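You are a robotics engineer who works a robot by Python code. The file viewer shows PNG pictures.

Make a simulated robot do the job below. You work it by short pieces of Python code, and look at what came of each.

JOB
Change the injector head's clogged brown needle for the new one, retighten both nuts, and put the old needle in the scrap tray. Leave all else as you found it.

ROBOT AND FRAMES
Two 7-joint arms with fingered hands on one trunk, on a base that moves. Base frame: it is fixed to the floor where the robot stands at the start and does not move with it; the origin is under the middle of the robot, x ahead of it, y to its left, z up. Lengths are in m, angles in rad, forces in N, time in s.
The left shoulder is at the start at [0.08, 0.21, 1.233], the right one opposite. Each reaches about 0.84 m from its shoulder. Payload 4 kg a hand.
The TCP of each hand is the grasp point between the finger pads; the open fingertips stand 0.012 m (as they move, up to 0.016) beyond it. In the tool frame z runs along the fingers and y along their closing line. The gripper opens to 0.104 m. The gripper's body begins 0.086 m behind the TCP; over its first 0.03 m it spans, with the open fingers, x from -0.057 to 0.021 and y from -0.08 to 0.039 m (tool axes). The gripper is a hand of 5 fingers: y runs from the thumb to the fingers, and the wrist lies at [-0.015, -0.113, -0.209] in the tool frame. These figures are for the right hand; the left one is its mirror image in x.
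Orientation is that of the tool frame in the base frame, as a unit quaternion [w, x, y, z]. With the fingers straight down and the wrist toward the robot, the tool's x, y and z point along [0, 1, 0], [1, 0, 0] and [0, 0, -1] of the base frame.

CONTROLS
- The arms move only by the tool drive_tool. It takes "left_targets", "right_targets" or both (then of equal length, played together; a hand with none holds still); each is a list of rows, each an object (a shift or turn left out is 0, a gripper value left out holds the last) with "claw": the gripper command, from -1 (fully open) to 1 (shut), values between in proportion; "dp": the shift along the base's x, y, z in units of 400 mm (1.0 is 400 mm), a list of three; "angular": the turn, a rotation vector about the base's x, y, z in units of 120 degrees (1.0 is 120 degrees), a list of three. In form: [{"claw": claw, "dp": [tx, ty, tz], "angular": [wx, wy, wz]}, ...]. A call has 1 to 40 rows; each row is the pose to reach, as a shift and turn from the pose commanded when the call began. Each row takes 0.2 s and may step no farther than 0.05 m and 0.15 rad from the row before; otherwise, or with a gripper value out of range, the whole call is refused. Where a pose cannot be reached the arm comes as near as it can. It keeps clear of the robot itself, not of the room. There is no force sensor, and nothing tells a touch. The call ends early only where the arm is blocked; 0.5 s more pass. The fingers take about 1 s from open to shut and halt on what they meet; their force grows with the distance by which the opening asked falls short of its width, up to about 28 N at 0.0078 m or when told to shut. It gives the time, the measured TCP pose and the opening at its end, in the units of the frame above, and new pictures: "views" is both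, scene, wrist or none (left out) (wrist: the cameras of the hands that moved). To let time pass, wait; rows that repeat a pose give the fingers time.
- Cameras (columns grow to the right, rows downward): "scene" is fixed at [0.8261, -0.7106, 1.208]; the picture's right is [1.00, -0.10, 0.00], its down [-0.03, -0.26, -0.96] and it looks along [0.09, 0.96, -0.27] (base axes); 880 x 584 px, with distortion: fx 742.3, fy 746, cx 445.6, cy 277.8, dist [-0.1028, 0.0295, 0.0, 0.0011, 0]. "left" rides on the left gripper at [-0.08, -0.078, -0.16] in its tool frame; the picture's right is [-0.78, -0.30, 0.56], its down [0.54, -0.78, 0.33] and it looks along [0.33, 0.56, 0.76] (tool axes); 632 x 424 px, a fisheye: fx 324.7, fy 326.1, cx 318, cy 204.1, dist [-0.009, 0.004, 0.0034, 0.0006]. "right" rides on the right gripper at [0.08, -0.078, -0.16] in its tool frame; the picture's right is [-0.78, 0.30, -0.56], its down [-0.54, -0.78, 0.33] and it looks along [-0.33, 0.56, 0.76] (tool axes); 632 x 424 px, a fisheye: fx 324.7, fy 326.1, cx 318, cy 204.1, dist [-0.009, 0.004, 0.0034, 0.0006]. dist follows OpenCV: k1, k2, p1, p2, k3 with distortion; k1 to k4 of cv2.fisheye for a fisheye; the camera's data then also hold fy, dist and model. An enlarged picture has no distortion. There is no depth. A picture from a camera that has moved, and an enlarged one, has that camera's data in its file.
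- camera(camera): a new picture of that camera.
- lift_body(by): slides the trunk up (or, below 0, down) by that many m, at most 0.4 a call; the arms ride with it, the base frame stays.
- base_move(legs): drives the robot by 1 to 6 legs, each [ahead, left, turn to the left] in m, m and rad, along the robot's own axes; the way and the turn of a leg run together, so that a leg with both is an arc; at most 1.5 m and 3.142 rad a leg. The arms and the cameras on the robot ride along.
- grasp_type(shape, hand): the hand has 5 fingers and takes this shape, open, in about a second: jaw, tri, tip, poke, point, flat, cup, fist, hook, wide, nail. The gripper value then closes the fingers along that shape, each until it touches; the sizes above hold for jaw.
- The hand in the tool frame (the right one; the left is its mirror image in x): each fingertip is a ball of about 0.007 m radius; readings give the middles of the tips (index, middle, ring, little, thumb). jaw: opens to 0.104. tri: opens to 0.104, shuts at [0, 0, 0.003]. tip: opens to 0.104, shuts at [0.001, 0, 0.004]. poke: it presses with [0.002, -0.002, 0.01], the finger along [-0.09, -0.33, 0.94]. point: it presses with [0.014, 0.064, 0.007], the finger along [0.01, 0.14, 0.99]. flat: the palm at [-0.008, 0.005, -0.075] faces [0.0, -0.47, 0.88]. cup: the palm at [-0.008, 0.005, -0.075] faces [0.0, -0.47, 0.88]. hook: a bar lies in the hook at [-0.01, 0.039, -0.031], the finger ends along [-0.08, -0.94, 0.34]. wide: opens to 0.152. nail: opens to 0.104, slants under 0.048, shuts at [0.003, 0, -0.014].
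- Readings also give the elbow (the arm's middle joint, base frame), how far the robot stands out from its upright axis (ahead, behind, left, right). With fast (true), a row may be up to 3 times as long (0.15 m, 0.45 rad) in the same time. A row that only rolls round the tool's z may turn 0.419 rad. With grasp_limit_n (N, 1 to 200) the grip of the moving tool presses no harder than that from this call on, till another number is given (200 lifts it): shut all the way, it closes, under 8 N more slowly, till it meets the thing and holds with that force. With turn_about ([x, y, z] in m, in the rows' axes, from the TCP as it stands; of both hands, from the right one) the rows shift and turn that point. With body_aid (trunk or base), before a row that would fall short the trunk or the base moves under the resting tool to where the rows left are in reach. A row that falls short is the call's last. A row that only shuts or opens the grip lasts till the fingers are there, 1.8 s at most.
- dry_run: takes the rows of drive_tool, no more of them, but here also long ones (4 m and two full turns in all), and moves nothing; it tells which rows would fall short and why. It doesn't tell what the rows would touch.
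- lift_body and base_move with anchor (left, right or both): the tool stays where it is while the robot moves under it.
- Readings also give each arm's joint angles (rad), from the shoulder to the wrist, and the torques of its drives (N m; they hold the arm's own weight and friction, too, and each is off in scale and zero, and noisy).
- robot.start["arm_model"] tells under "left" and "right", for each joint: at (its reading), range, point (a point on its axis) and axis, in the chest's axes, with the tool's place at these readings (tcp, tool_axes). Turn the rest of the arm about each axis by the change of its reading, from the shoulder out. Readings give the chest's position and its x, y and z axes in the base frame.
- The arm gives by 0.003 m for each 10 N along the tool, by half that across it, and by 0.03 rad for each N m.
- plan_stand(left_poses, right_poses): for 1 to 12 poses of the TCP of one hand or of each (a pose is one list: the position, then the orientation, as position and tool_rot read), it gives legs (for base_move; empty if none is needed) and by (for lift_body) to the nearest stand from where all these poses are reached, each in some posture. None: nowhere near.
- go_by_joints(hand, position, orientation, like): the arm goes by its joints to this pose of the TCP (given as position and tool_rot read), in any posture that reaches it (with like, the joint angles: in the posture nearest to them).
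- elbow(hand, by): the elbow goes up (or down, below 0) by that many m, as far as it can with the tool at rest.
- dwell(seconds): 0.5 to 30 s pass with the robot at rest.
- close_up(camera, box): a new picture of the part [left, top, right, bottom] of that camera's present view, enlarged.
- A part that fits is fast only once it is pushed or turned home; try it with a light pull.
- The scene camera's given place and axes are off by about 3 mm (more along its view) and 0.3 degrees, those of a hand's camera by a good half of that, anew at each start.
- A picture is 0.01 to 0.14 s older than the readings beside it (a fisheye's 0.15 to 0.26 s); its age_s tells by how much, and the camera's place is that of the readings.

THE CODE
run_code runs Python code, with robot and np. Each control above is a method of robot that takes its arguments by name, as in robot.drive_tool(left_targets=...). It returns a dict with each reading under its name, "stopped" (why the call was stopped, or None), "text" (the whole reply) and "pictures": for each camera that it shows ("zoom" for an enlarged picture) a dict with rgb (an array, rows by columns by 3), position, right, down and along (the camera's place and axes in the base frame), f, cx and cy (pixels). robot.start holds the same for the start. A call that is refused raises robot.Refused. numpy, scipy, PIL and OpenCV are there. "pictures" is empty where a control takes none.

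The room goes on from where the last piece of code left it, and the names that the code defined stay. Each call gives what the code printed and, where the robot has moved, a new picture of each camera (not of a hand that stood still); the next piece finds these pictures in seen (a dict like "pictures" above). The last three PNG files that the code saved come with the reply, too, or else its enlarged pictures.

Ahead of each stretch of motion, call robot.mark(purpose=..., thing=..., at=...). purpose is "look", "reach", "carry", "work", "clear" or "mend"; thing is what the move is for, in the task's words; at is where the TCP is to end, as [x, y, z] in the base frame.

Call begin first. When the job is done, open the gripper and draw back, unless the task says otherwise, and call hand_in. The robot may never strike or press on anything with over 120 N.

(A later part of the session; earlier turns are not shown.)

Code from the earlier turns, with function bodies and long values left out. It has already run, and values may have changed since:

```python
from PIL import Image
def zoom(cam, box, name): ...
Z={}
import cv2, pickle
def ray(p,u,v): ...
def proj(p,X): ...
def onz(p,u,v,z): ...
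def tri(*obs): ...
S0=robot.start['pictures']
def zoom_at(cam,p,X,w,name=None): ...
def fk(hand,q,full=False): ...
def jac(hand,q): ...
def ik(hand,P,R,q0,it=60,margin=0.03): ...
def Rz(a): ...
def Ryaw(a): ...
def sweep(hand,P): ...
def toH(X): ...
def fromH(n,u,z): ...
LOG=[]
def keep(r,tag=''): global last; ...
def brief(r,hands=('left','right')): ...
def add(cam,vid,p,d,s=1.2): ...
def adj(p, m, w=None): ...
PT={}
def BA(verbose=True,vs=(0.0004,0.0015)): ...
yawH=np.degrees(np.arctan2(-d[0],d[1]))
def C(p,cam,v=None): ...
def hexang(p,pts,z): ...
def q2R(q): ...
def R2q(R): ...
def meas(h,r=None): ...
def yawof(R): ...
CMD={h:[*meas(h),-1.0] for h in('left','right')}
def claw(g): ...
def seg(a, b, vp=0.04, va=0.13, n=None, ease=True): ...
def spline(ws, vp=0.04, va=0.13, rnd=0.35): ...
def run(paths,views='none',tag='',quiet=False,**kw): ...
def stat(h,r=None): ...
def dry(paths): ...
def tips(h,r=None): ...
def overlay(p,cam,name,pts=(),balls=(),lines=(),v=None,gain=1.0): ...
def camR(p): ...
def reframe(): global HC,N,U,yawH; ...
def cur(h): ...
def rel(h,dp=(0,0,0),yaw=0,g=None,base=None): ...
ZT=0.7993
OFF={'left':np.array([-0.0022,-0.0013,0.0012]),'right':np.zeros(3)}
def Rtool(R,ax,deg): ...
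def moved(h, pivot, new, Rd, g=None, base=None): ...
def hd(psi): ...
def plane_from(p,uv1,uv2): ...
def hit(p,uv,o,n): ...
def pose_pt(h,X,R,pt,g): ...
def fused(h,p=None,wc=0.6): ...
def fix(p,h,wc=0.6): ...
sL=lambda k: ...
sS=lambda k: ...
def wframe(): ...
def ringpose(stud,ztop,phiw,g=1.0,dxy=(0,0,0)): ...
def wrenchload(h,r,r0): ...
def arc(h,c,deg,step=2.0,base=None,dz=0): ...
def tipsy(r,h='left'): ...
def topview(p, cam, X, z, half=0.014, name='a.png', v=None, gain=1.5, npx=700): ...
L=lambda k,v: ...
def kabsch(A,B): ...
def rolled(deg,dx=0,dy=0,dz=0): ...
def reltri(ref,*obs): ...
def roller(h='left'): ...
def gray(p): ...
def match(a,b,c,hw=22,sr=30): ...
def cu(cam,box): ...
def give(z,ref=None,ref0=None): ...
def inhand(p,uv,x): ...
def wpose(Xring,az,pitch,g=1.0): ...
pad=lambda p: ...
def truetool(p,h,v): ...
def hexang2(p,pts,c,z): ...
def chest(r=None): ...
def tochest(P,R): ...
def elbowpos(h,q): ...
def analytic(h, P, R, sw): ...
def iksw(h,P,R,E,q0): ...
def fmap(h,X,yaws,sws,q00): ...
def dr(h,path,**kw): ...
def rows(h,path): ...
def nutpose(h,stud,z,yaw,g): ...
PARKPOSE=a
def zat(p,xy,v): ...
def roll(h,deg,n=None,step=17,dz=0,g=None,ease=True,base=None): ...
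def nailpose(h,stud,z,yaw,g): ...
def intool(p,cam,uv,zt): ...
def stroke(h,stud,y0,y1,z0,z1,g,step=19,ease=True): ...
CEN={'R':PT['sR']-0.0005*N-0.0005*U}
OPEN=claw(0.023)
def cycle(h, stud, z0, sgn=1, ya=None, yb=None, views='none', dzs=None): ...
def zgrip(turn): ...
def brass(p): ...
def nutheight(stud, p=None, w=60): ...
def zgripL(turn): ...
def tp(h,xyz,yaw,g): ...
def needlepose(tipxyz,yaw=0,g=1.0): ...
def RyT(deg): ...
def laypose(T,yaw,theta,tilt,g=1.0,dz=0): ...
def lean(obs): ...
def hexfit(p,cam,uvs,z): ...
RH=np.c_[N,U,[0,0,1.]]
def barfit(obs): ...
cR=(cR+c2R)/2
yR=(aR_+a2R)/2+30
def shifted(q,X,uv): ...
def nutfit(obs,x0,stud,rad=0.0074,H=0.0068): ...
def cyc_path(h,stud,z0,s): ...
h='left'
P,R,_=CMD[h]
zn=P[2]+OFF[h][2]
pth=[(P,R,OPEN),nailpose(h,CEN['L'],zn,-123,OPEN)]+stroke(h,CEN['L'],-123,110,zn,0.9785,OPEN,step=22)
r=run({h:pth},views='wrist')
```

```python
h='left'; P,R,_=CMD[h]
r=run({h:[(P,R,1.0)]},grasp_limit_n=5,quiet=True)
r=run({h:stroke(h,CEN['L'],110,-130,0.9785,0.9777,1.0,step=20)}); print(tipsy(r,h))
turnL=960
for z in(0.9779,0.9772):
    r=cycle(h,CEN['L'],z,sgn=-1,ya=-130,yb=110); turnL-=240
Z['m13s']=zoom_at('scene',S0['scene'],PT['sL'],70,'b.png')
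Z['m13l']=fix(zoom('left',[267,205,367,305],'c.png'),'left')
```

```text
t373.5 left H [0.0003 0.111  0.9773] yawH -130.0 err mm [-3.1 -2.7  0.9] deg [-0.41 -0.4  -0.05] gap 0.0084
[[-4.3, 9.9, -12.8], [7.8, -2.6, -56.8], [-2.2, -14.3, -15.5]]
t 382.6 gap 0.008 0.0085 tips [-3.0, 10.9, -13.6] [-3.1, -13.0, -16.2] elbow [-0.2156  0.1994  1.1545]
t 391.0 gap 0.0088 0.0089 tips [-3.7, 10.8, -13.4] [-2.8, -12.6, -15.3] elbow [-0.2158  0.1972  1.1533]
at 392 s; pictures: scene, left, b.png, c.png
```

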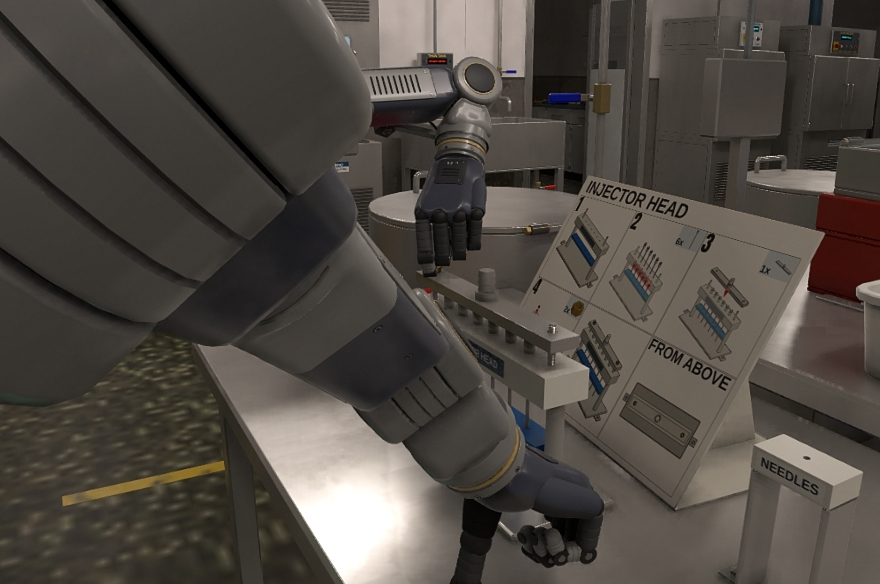

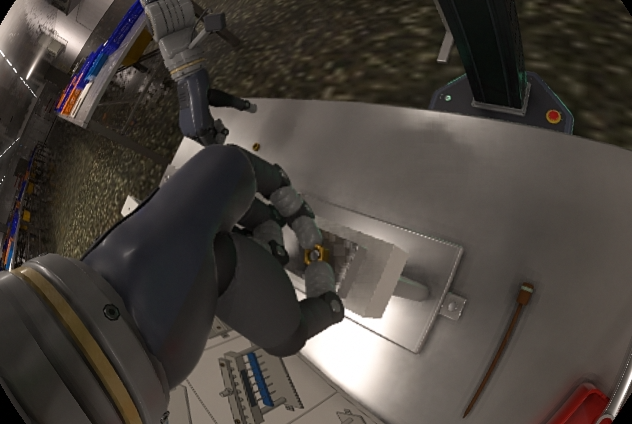

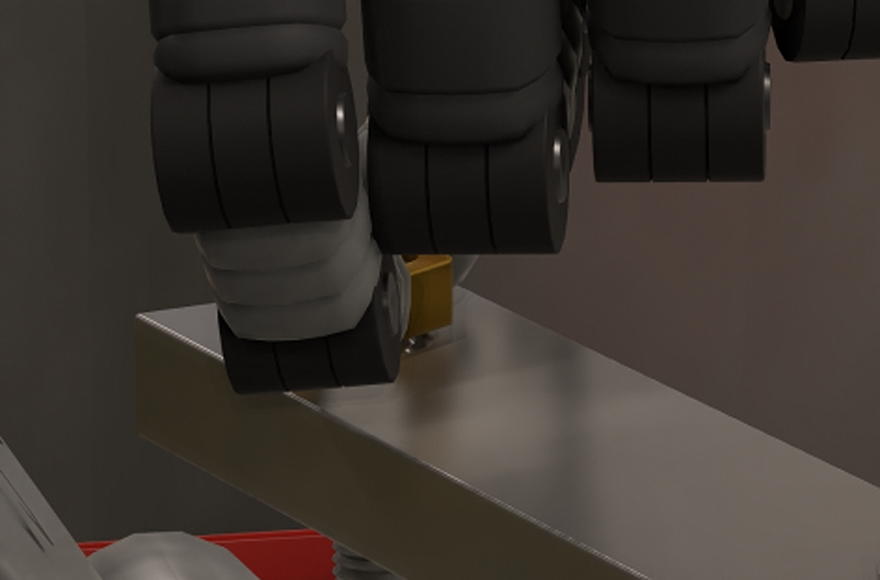

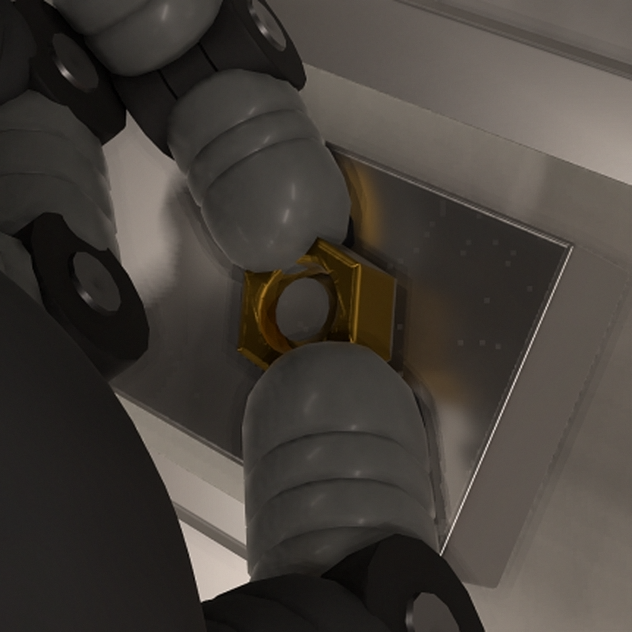

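```python
h='left'
r=cycle(h,CEN['L'],0.9772,sgn=-1,ya=-130,yb=110,dzs=-0.0003)
a=cu('left',[267,205,367,305])['rgb']; b=zoom_at('scene',S0['scene'],PT['sL'],70)['rgb']
r=cycle(h,CEN['L'],0.9769,sgn=-1,ya=-130,yb=110,dzs=0.0)
Z['m14s']=zoom_at('scene',S0['scene'],PT['sL'],70)
Z['m14l']=fix(cu('left',[267,205,367,305]),'left')
Image.fromarray(np.hstack([a,Z['m14l']['rgb']])).save('a.png'); Image.fromarray(np.vstack([b[150:450],Z['m14s']['rgb'][150:450]])).save('b.png')
```

```text
t 402.2 gap 0.0081 0.0082 tips [-3.2, 9.8, -12.8] [-2.8, -13.6, -15.3] elbow [-0.2148  0.1996  1.1512]
t 410.6 gap 0.0087 0.0088 tips [-2.9, 10.7, -14.1] [-1.7, -13.2, -14.7] elbow [-0.2149  0.1985  1.1522]
at 411 s; pictures: scene, a.png, b.png
```

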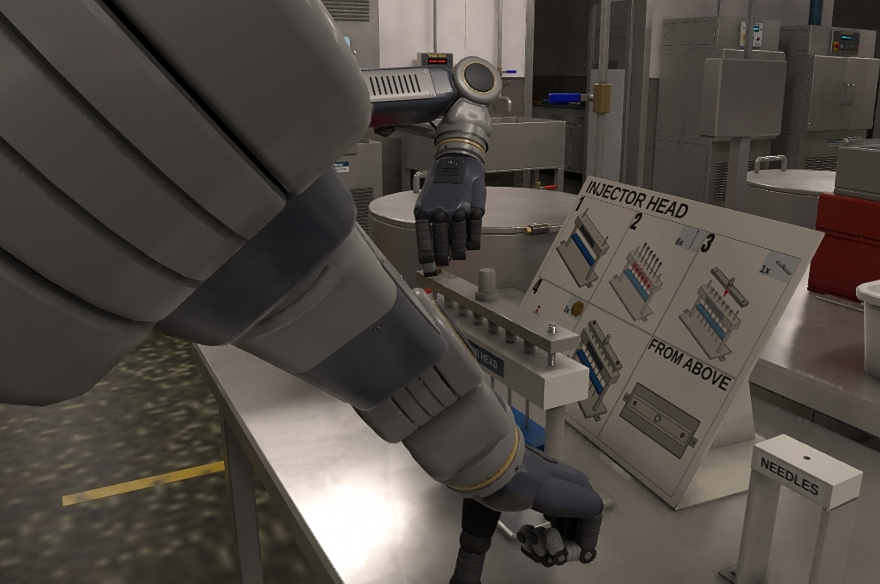

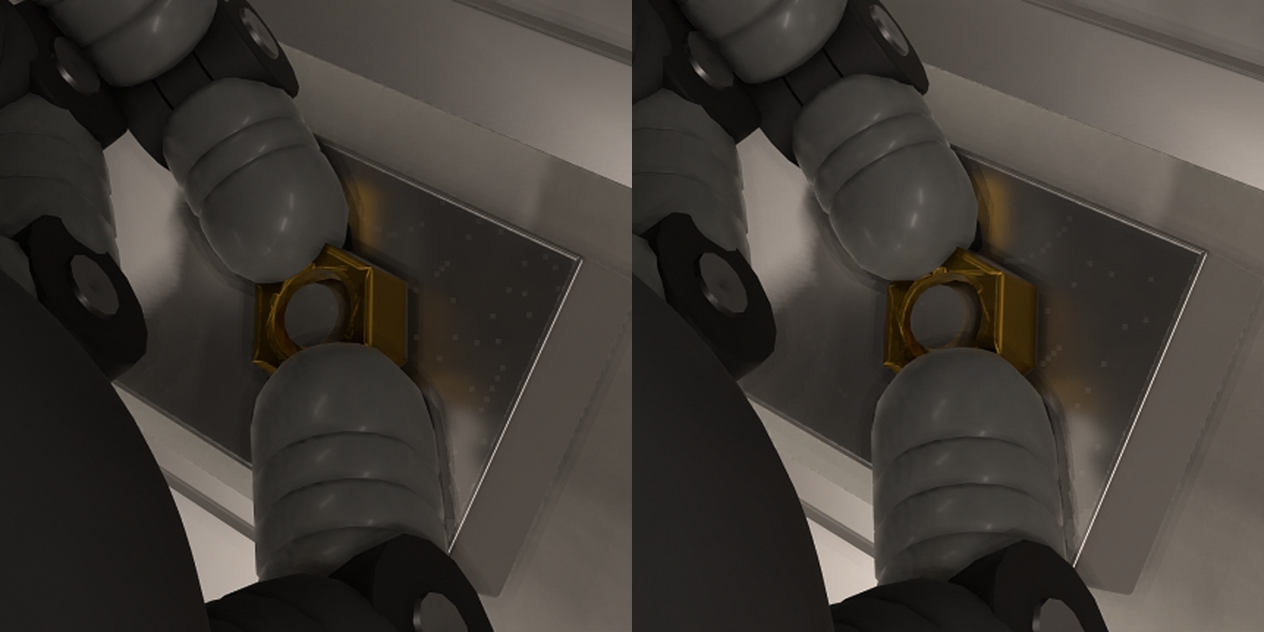

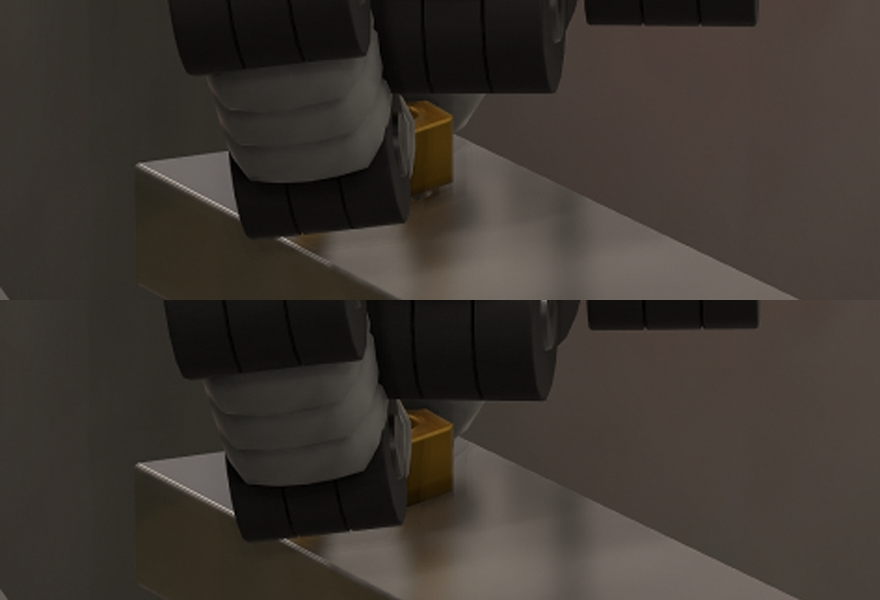

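```python
h='left'
P,R,_=CMD[h]
pth=[(P,R,OPEN)]+stroke(h,CEN['L'],-130,-10,0.9769,0.9769,OPEN,step=22); pth+=[(pth[-1][0],pth[-1][1],1.0)]
r=run({h:pth},quiet=True); ims=[cu('left',[267,205,367,305])['rgb']]; print(r['left_finger_gap'])
r=run({h:stroke(h,CEN['L'],-10,-50,0.9769,0.9769,1.0,step=14)}); ims.append(cu('left',[267,205,367,305])['rgb']); print(tipsy(r,h))
Image.fromarray(np.hstack(ims)).save('a.png'); p=zoom_at('scene',S0['scene'],PT['sL'],70,'b.png')
```

```text
0.0087
t418.7 left H [0.0035 0.1162 0.9767] yawH -50.3 err mm [-2.1 -0.7  1.1] deg [-0.16  0.04 -0.29] gap 0.008
[[-4.1, 10.0, -12.2], [8.8, -3.9, -56.9], [-2.2, -13.5, -16.0]]
at 419 s; pictures: scene, left, a.png, b.png
```

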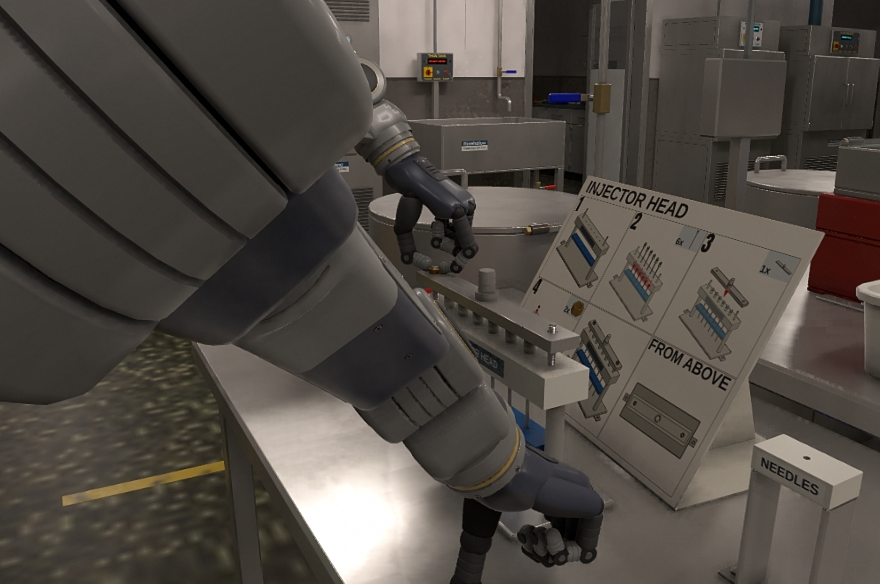

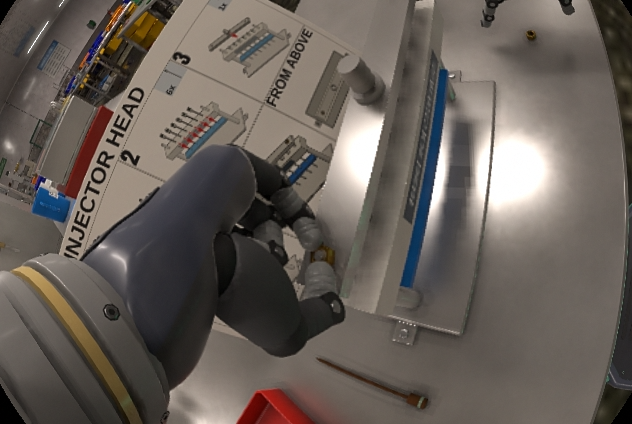

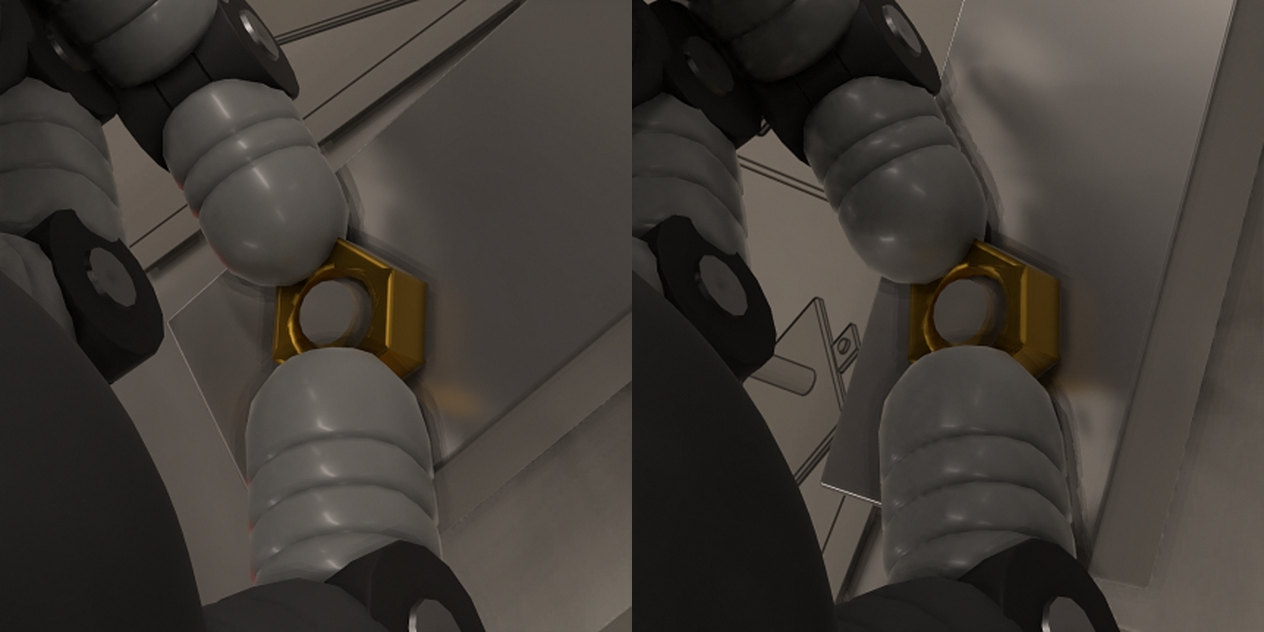

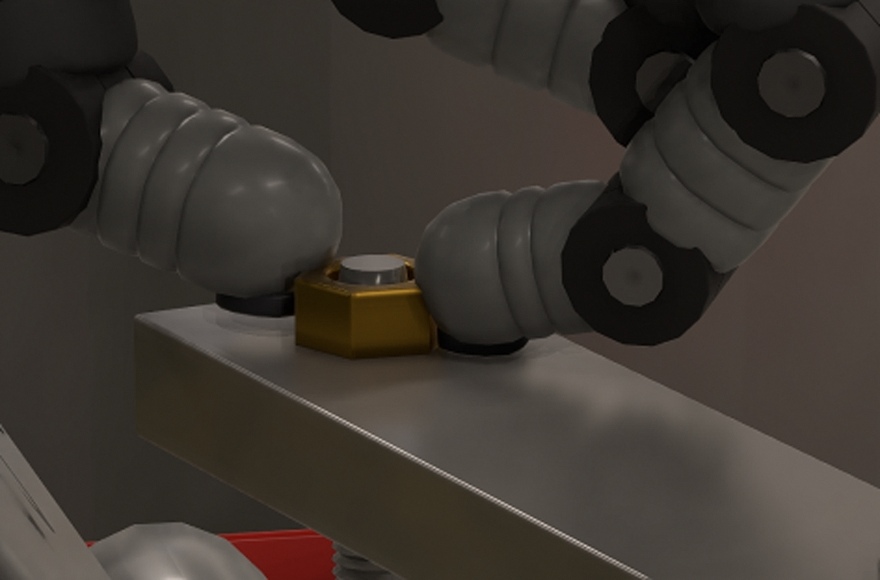

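```python
print([k for k in Z if np.linalg.norm(Z[k]['position']-S0['scene']['position'])<0.01 and 'rgb' in Z[k]])
best=[]
for k,p in Z.items():
    if 'rgb' in p and np.linalg.norm(p['position']-S0['scene']['position'])<0.01:
        for s in('sL','sR'):
            u,v=proj(C(p,'scene'),PT[s])
            if 60<u<p['rgb'].shape[1]-60 and 60<v<p['rgb'].shape[0]-60 and p['f']>3000: best.append((k,s,round(p['f'])))
print(best)
def rect(p,X,half=0.022,n=440):
    # resample a scene picture on a fixed plane through X
    q=C(p,'scene'); d=X-q['position']; d/=np.linalg.norm(d); a=np.cross(d,[0,0,1.]); a/=np.linalg.norm(a); b=np.cross(d,a)
    g=np.linspace(-half,half,n); A,B=np.meshgrid(g,g); uv=proj(q,(X+A[...,None]*a+B[...,None]*b).reshape(-1,3)).reshape(n,n,2).astype('float32')
    return cv2.remap(p['rgb'],uv[...,0],uv[...,1],cv2.INTER_CUBIC)
Z['m15L']=zoom_at('scene',S0['scene'],PT['sL'],70); Z['m15R']=zoom_at('scene',S0['scene'],PT['sR'],70)
```

```text
['wrench', 'stand', 'card', 'b', 'c', 'nR', 'nL', 'br', 's3', 'ring2s', 'g1s', 'g1s2', 'g2s', 'g3s', 'w4s', 'g5s', 'g6s', 'g7s', 'tr2', 'g8s', 'g9s', 'g9s2', 't1s', 't2s', 't3s', 'h1s', 'w13s', 'tr13s', 'g14s', 'g15s', 'g16s', 'g17s', 'g18s', 'g18s2', 'g19s', 'g19s2', 'g20s', 'g20s2', 'h2s', 'h2s2', 'h3s', 'h3s2', 'h4s2', 'h5s2', 'h6s2', 'h7s2', 'h7s3', 'h8s', 'h9s', 'h10s', 'h11s', 'k1s', 'k2s', 'k3s', 'k4s', 'k5s', 'k6s', 'p1s', 'n1s', 'p2s', 'n2s', 'n4s', 'nR2', 'nL2s', 'n5s', 'n7s', 'n8s', 'n9s', 'm1s', 'm2s', 'b2s', 'b3s', 'b4s', 'b4R', 'n0', 'nn0', 'n1t', 'n5t', 'n5u', 'n6s', 'n6s2', 'n10s', 'b7R', 'b7Ls', 'b8R', 'b8Ls', 'b9s', 'm8s', 'm9s', 'm10s', 'm11s', 'm12s', 'm13s', 'm14s']
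[('nR', 'sR', 8636), ('nL', 'sL', 8682), ('s3', 'sL', 3596), ('h1s', 'sL', 10629), ('h2s', 'sL', 10629), ('h2s2', 'sL', 4061), ('h3s', 'sL', 10629), ('h3s2', 'sL', 4061), ('h4s2', 'sL', 4061), ('h5s2', 'sL', 4061), ('h6s2', 'sL', 4074), ('h7s2', 'sL', 5085), ('h8s', 'sL', 5085), ('h9s', 'sL', 5085), ('h10s', 'sL', 5085), ('h11s', 'sL', 5085), ('k1s', 'sR', 9965), ('k2s', 'sR', 9965), ('k3s', 'sR', 9965), ('k4s', 'sR', 9965), ('k5s', 'sR', 3891), ('k6s', 'sR', 3894), ('n1s', 'sR', 4337), ('n2s', 'sR', 8638), ('n4s', 'sR', 8638), ('nR2', 'sR', 8636), ('nL2s', 'sL', 8682), ('m1s', 'sL', 8682), ('m2s', 'sL', 8698), ('b2s', 'sL', 3246), ('b2s', 'sR', 3246), ('b3s', 'sL', 3246), ('b3s', 'sR', 3246), ('b4s', 'sL', 3246), ('b4s', 'sR', 3246), ('b4R', 'sR', 9247), ('b7R', 'sR', 9260), ('b7Ls', 'sL', 9300), ('b8R', 'sR', 9260), ('b8Ls', 'sL', 9300), ('b9s', 'sL', 3246), ('b9s', 'sR', 3246), ('m8s', 'sL', 9300), ('m9s', 'sL', 9300), ('m10s', 'sL', 9300), ('m11s', 'sL', 9300), ('m12s', 'sL', 9300), ('m13s', 'sL', 9300), ('m14s', 'sL', 9300)]
at 422 s; pictures: 607_zoom.png, 608_zoom.png
```

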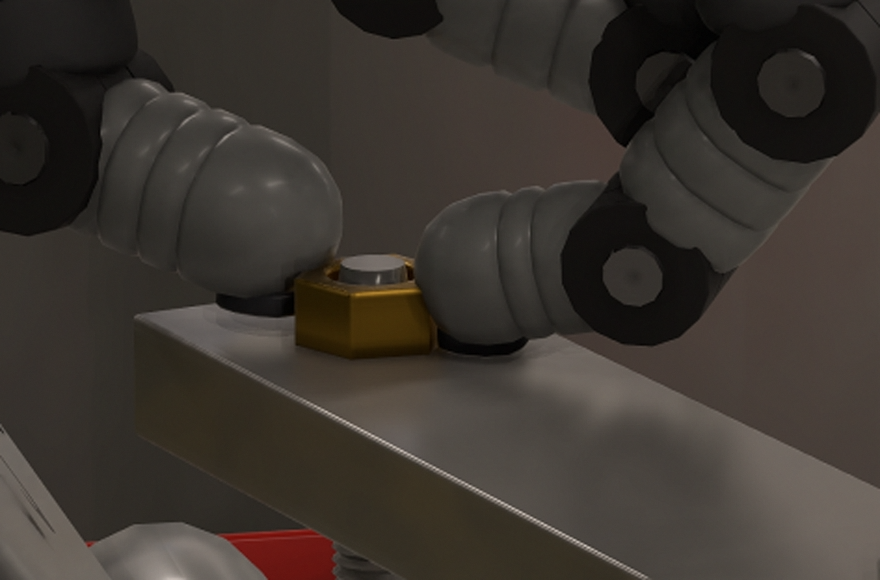

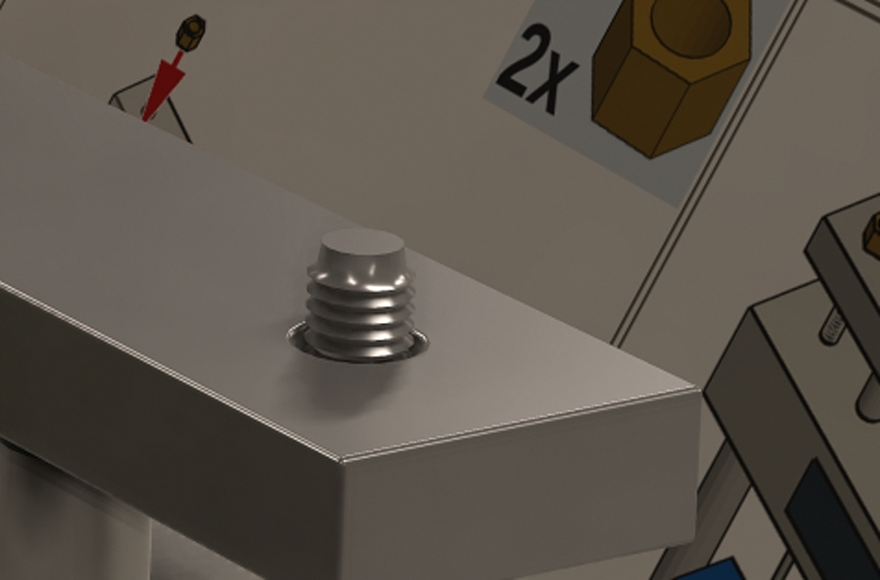

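```python
A=np.hstack([rect(Z['nL'],PT['sL']-[0,0,0.005],0.026,600),rect(Z['m15L'],PT['sL']-[0,0,0.005],0.026,600)])
B=np.hstack([rect(Z['nR'],PT['sR']-[0,0,0.005],0.026,600),rect(Z['m15R'],PT['sR']-[0,0,0.005],0.026,600)])
im=np.clip(np.vstack([A[150:500],B[150:550]])*1.5,0,255).astype('uint8')
Image.fromarray(im).save('a.png')
```

```text
at 422 s; pictures: a.png
```

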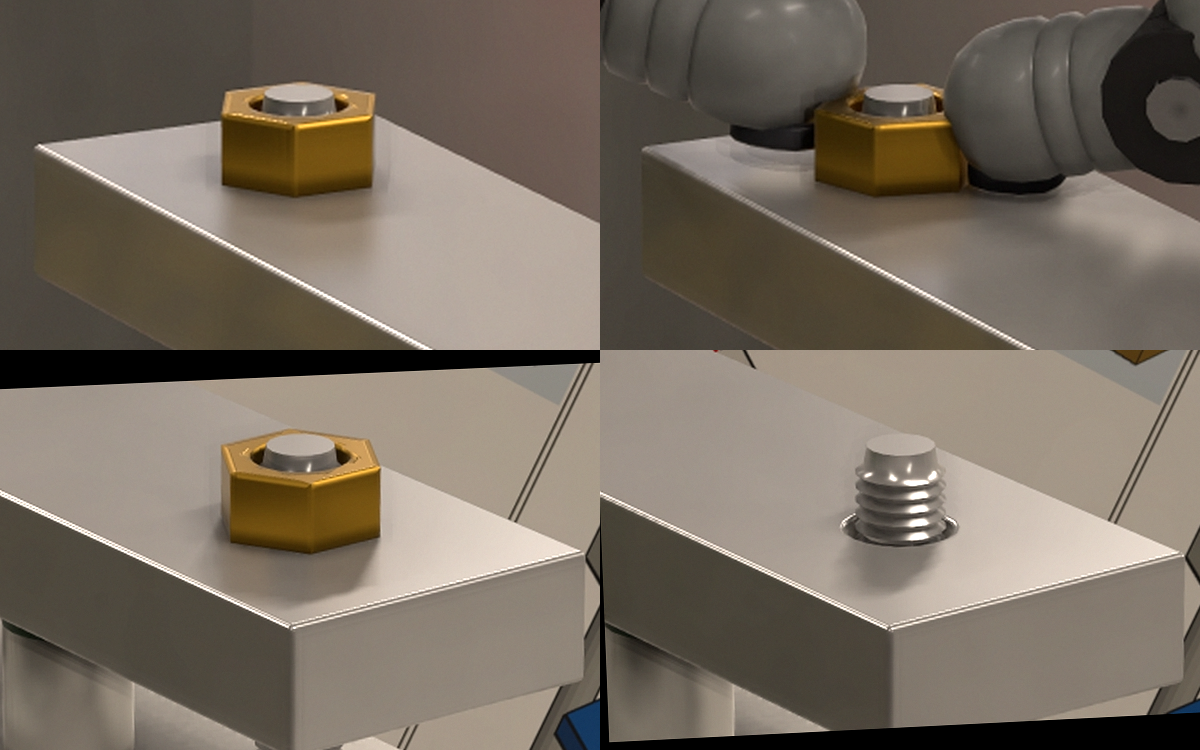

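```python
h='left'
r=run({h:stroke(h,CEN['L'],-50,-85,0.9769,0.9769,1.0,step=12)}); print(tipsy(r,h))
Z['m16l']=fix(cu('left',[267,205,367,305]),'left')
Image.fromarray(np.hstack([ims[1],Z['m16l']['rgb']])).save('a.png')
Z['m16L']=zoom_at('scene',S0['scene'],PT['sL'],70); Z['m16R']=zoom_at('scene',S0['scene'],PT['sR'],70)
A=np.hstack([rect(Z['m15L'],PT['sL']-[0,0,0.005],0.026,600),rect(Z['m16L'],PT['sL']-[0,0,0.005],0.026,600)])
B=np.hstack([rect(Z['m15R'],PT['sR']-[0,0,0.005],0.026,600),rect(Z['m16R'],PT['sR']-[0,0,0.005],0.026,600)])
Image.fromarray(np.clip(np.vstack([A[150:500],B[150:550]])*1.5,0,255).astype('uint8')).save('b.png')
```

```text
t424.7 left H [0.0039 0.1137 0.977 ] yawH -85.0 err mm [-1.5 -1.2  1.4] deg [-0.14  0.08 -0.01] gap 0.0081
[[-4.1, 10.0, -12.2], [8.8, -3.9, -56.9], [-1.6, -14.4, -15.7]]
at 426 s; pictures: scene, left, a.png, b.png
```

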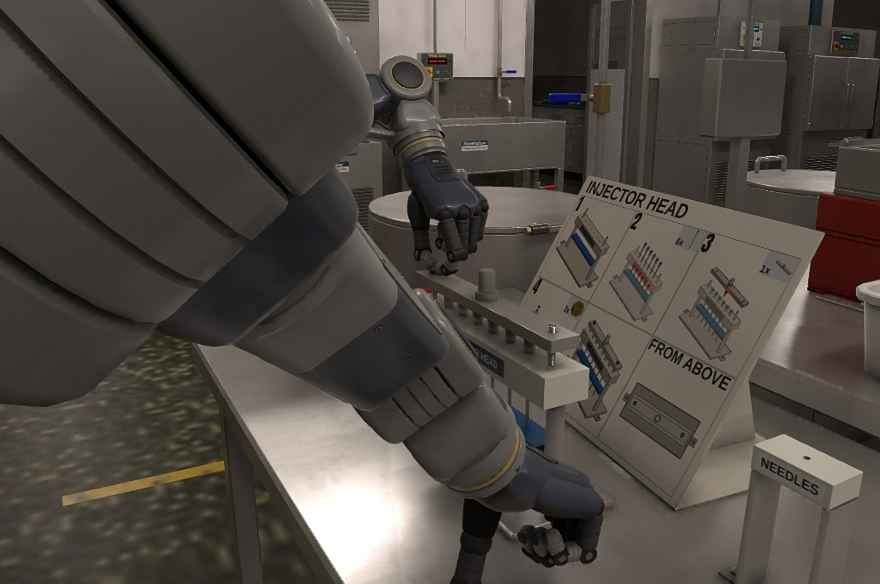

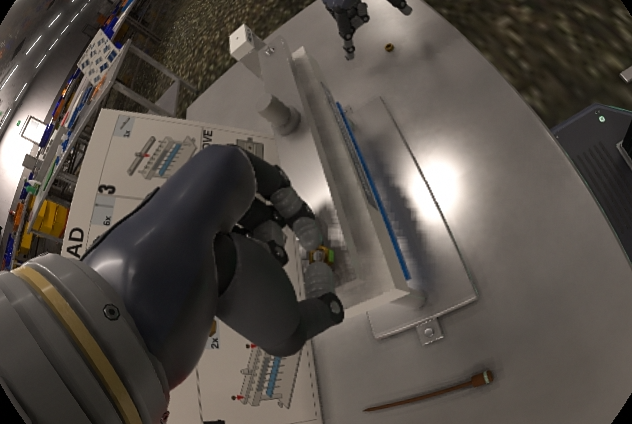

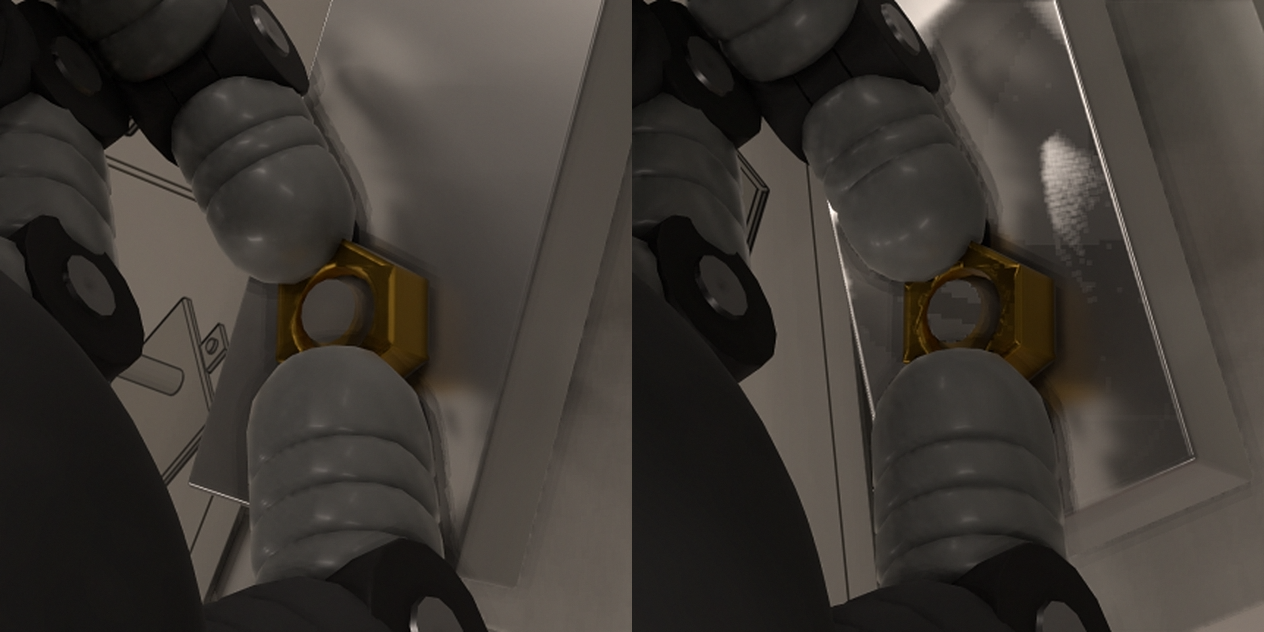

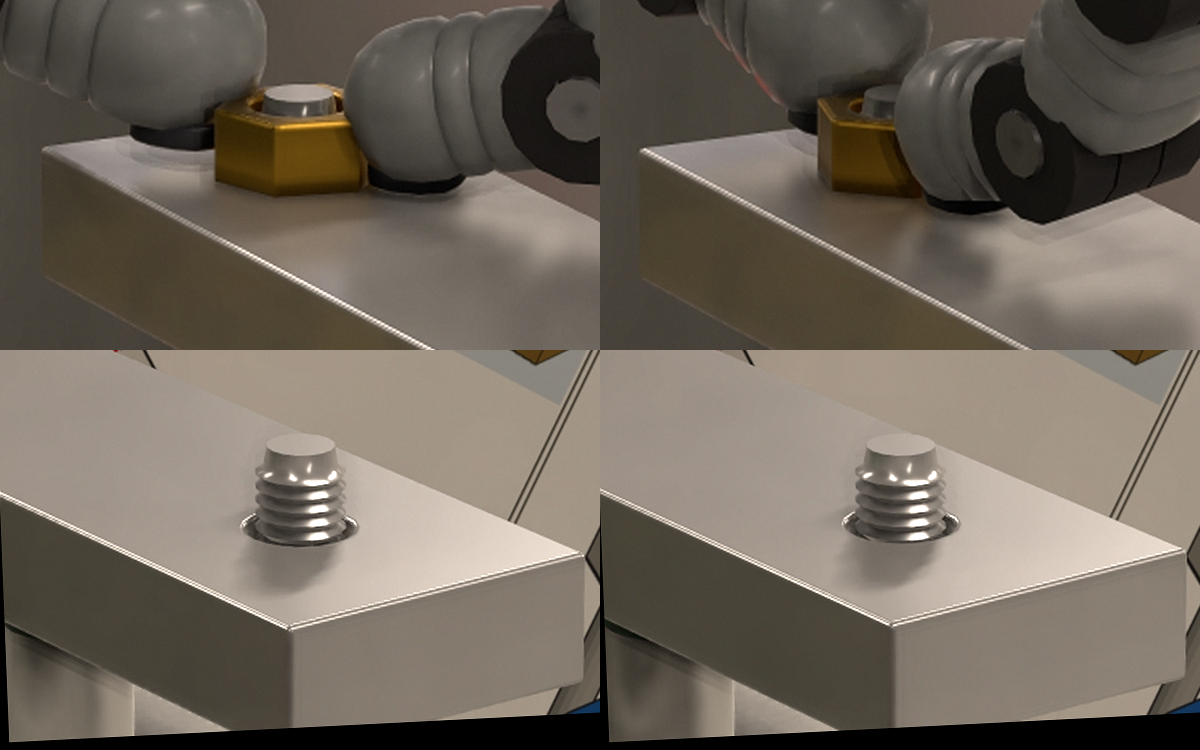

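```python
h='left'; P,R,_=CMD[h]
robot.mark(purpose='clear',thing='left clamp nut',at=[float(CEN['L'][0]),float(CEN['L'][1]),1.01])
r=run({h:[(P,R,OPEN)]},quiet=True)
print(toH(PARKPOSE[0]+OFF[h]),np.round(RH.T@PARKPOSE[1],3),PARKPOSE[2])
Pp,Rp,_=PARKPOSE
hov=(Pp-0.04*Rp[:,2],Rp,OPEN)
pl=spline([cur(h),rel(h,(0,0,0.035)),(fromH(-0.03,0.26,0.99),Rp,OPEN),(Pp-0.08*Rp[:,2],Rp,OPEN),hov],vp=0.04,rnd=0.45)
print(len(pl),dr(h,pl)); print(np.round([toH(p[0]+OFF[h]) for p in pl],3))
g=claw(0.024)
pr=[nailpose('right',cR,z,yR,gg) for z,gg in((0.838,-0.5),(0.834,0),(0.829,0.4),(0.823,g),(0.816,g),(0.808,g),(0.801,g),(0.797,g),(0.7945,g))]
print(dr('right',pr))
```

```text
[-0.0406  0.351   0.8273] [[ 0.937 -0.197  0.288]
 [-0.189 -0.98  -0.054]
 [ 0.293 -0.004 -0.956]] 1.0000000000000002
11 every row is in reach
[[ 0.003  0.114  0.987]
 [ 0.     0.126  1.004]
 [-0.008  0.158  1.006]
 [-0.017  0.197  1.   ]
 [-0.027  0.235  0.994]
 [-0.035  0.267  0.981]
 [-0.045  0.297  0.957]
 [-0.054  0.325  0.931]
 [-0.059  0.348  0.903]
 [-0.055  0.354  0.875]
 [-0.052  0.353  0.866]]
every row is in reach
at 428 s; pictures: scene, left
```

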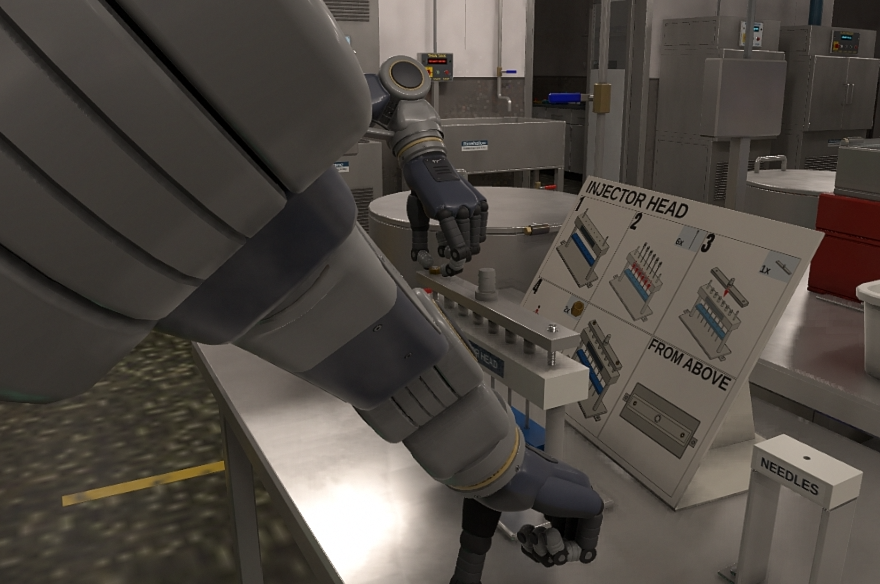

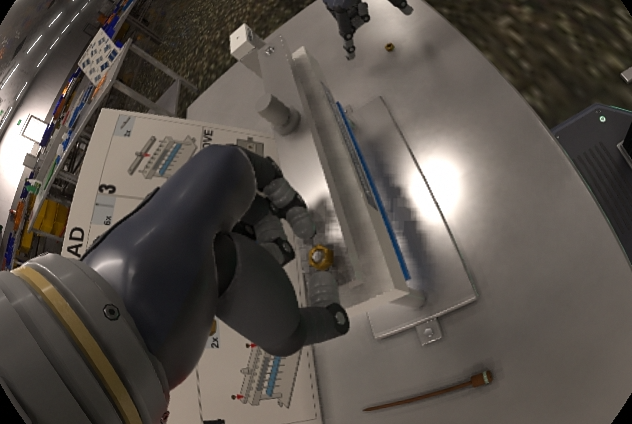

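```python
robot.mark(purpose='reach',thing='right clamp nut (right hand); wrench (left hand)',at=[float(cR[0]),float(cR[1]),0.7945])
r=run({'left':pl,'right':pr},views='wrist'); print(tipsy(r,'right'),r['right_joint torques'])
Z['m5r']=fix(zoom('right',[255,205,355,305],'a.png'),'right')
Z['wh0']=fix(r['pictures']['left'],'left')
```

```text
t430.9 left H [-0.0521  0.3528  0.8641] yawH -101.3 err mm [-2.2 -1.4 -0.1] deg [-0.2   0.14  0.05] gap 0.0234
t430.9 right H [-0.1129 -0.236   0.7952] yawH 10.7 err mm [-2.2  0.7  0.9] deg [ 0.05  0.1  -0.13] gap 0.0244
[[2.5, 18.3, -14.1], [-9.2, -4.2, -47.1], [1.9, -20.4, -14.9]] [1.18, 10.54, 4.73, 2.13, -0.08, 0.16, -0.16]
at 431 s; pictures: scene, right, left, a.png
```

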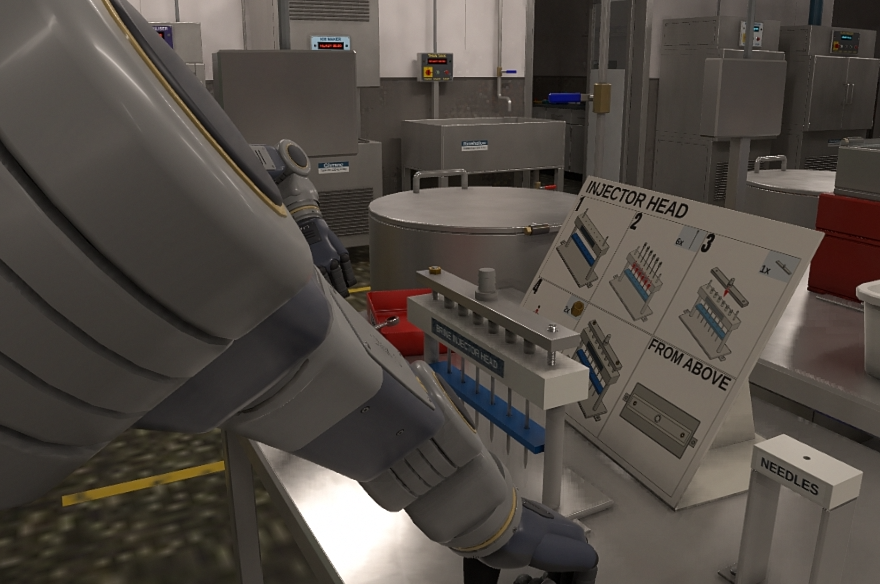

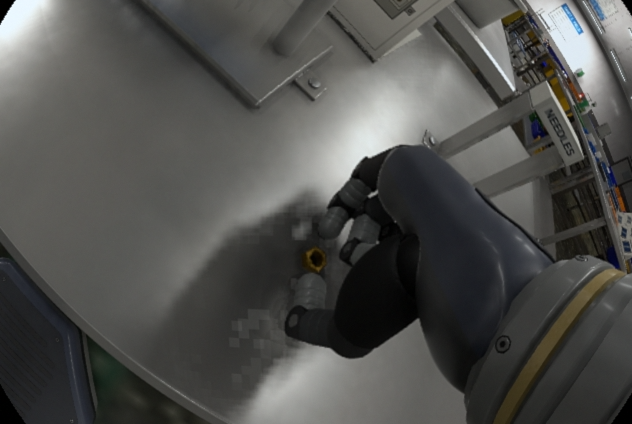

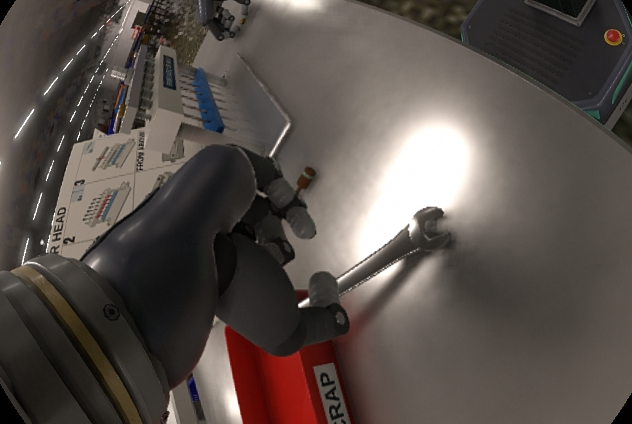

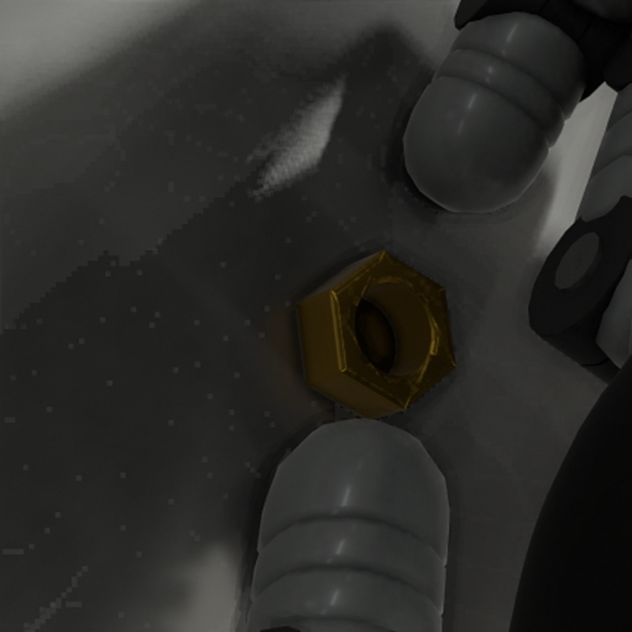

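```python
h='right'
c,a_,rad=hexfit(Z['m5r'],'right',[(384,251),(444,288),(456,367),(404,410),(344,371),(332,291)],ZT+0.0068)
Pf,Rf=Z['m5r']['tool']; ct=Rf.T@(c-Pf); print(np.round(ct*1000,1),a_,rad)
d=Rf@np.array([ct[0]-0.0028,ct[1]+0.0012,0]); d[2]=0; print(np.round(d*1000,1))
a=rel(h,d*0.8+[0,0,-0.0016])
r=run({h:[a,(a[0],a[1],1.0)]},grasp_limit_n=5); print(tipsy(r,h))
Z['m6r']=fix(cu('right',[255,205,355,305]),'right')
robot.mark(purpose='carry',thing='right clamp nut (onto its stud)',at=[float(CEN['R'][0]),float(CEN['R'][1]),0.980])
r=run({h:[rel(h,(0,0,z)) for z in(0.004,0.011,0.019)]},views='wrist'); print(tipsy(r,h))
Z['m7r']=fix(cu('right',[255,205,355,305]),'right')
Image.fromarray(np.clip(np.hstack([Z['m6r']['rgb'],Z['m7r']['rgb']])*1.6,0,255).astype('uint8')).save('a.png')
w1=nailpose(h,fromH(-0.105,-0.225,1),0.95,45,1.0); w2=nailpose(h,fromH(-0.04,-0.16,1),1.008,100,1.0); w3=nailpose(h,CEN['R'],1.0,128,1.0); w4=nailpose(h,CEN['R'],0.986,130.5,1.0)
pth=spline([cur(h),w1,w2,w3,w4],vp=0.038,va=0.135,rnd=0.35)
print(len(pth)); print(np.round([np.r_[toH(p[0]+OFF[h]),yawof(p[1])-yawH] for p in pth],3))
st=stroke(h,CEN['R'],130.5,-109.5,0.980,0.979,1.0,step=20)
print(robot.dry_run(right_targets=rows(h,pth+st))['text'])
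```

```text
[  3.9  -1.9 -11.5] -19.03189373652192 0.007327149308906232
[-1.2  0.6  0. ]
t432.6 right H [-0.1139 -0.2351  0.7939] yawH 10.7 err mm [-2.5  0.7  1.2] deg [ 0.05  0.1  -0.13] gap 0.0081
[[3.5, 10.2, -12.9], [-8.9, -4.4, -52.3], [2.6, -14.4, -14.5]]
t433.6 right H [-0.1133 -0.2363  0.8129] yawH 10.7 err mm [-1.5 -0.2  1.2] deg [ 0.05  0.1  -0.13] gap 0.0077
[[3.5, 10.2, -12.9], [-8.8, -3.1, -56.7], [2.6, -14.4, -14.5]]
18
[[ -0.113  -0.236   0.821  13.114]
 [ -0.111  -0.234   0.848  19.676]
 [ -0.108  -0.232   0.877  26.967]
 [ -0.106  -0.23    0.907  34.257]
 [ -0.103  -0.227   0.935  41.547]
 [ -0.097  -0.222   0.954  48.846]
 [ -0.089  -0.213   0.962  56.154]
 [ -0.08   -0.204   0.969  63.462]
 [ -0.071  -0.194   0.978  71.154]
 [ -0.062  -0.185   0.985  78.462]
 [ -0.054  -0.176   0.993  85.769]
 [ -0.045  -0.167   1.001  93.077]
 [ -0.036  -0.157   1.006 100.38 ]
 [ -0.026  -0.146   1.006 107.671]
 [ -0.016  -0.134   1.004 114.959]
 [ -0.006  -0.122   1.002 122.247]
 [  0.     -0.114   0.993 128.523]
 [  0.001  -0.112   0.986 130.5  ]]
every row is in reach
right fingertips at the last pose, as now bent (base frame): [[0.989, -0.102, 0.992], [0.976, -0.09, 1.036], [0.959, -0.088, 1.043], [0.947, -0.088, 1.048], [0.987, -0.078, 0.994]]
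at 434 s; pictures: scene, right, a.png
```

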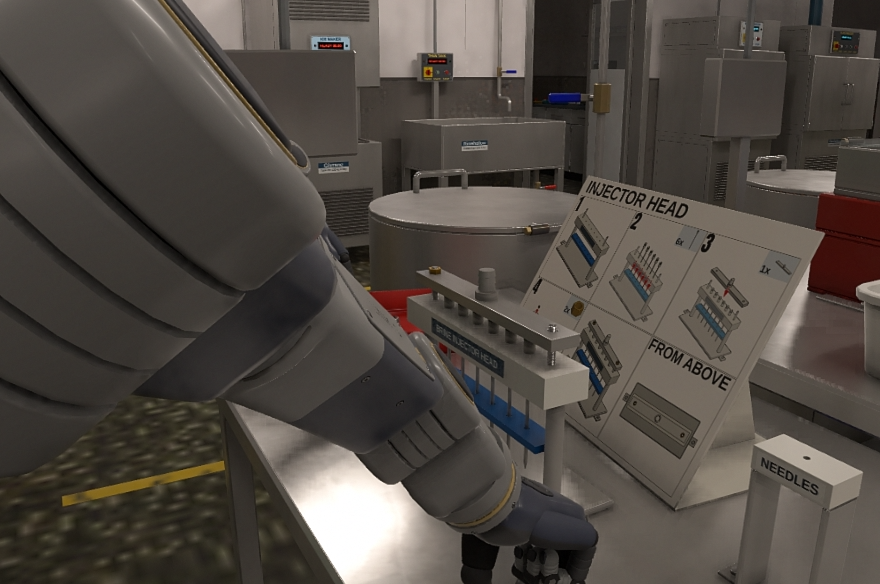

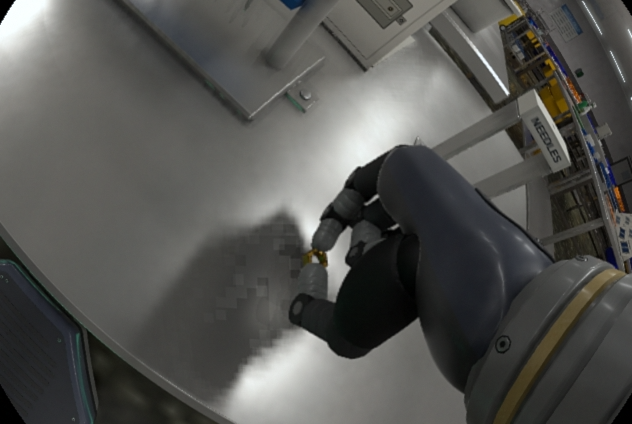

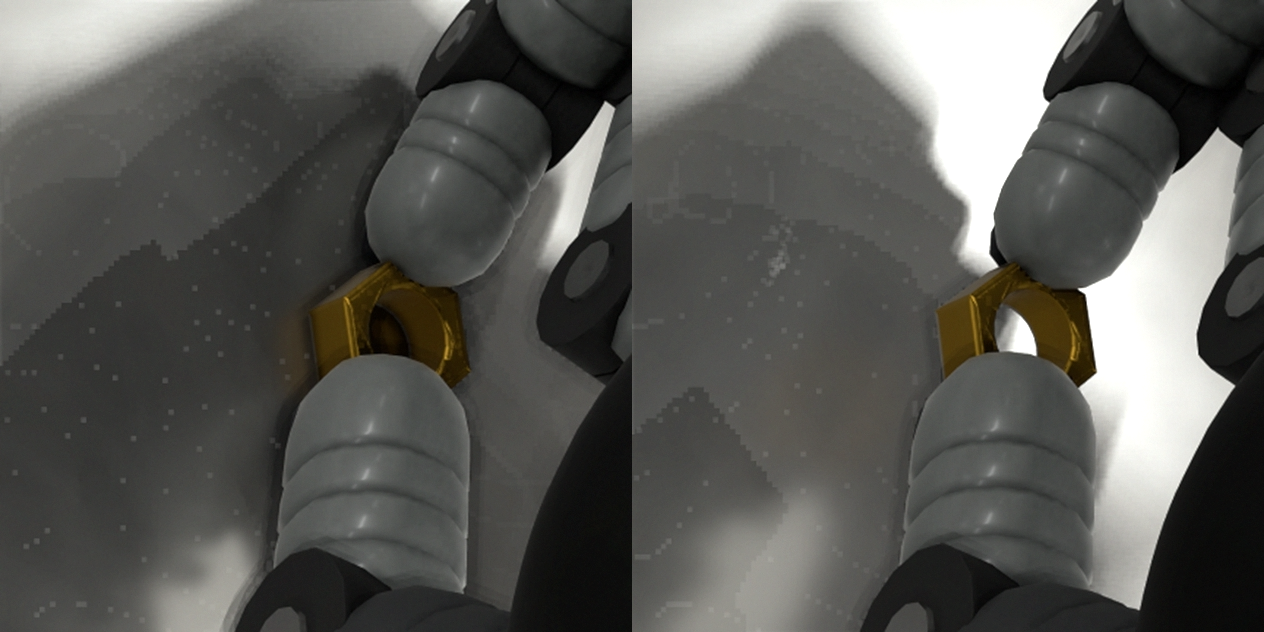

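```python
r=run({'right':pth},views='wrist'); print(tipsy(r,'right'),toH(r['right_elbow']),r['right_joint angles'])
Z['m8r']=fix(zoom('right',[292,235,337,280],'a.png'),'right')
Z['m8rs']=zoom_at('scene',S0['scene'],PT['sR'],70,'b.png')
Z['m8rw']=fix(zoom('right',[200,180,350,330],'c.png'),'right')
print(proj(C(Z['m8rw'],'right'),np.array([PT['blkBR'],PT['blkFR'],PT['sR']])))
```

```text
t439.4 right H [ 0.0005 -0.1111  0.9872] yawH 130.4 err mm [-3.1 -0.   1.4] deg [ 0.    0.   -0.13] gap 0.0068
[[2.4, 8.8, -13.6], [-8.8, -3.1, -56.7], [2.6, -13.6, -15.4]] [-0.1854 -0.3071  1.2552] [0.272, 1.285, -1.525, 0.628, 1.965, -1.607, -1.976]
[[287.8007 572.9007]
 [170.0166 287.3399]
 [471.4344 326.6983]]
at 439 s; pictures: scene, right, a.png, b.png, c.png
```

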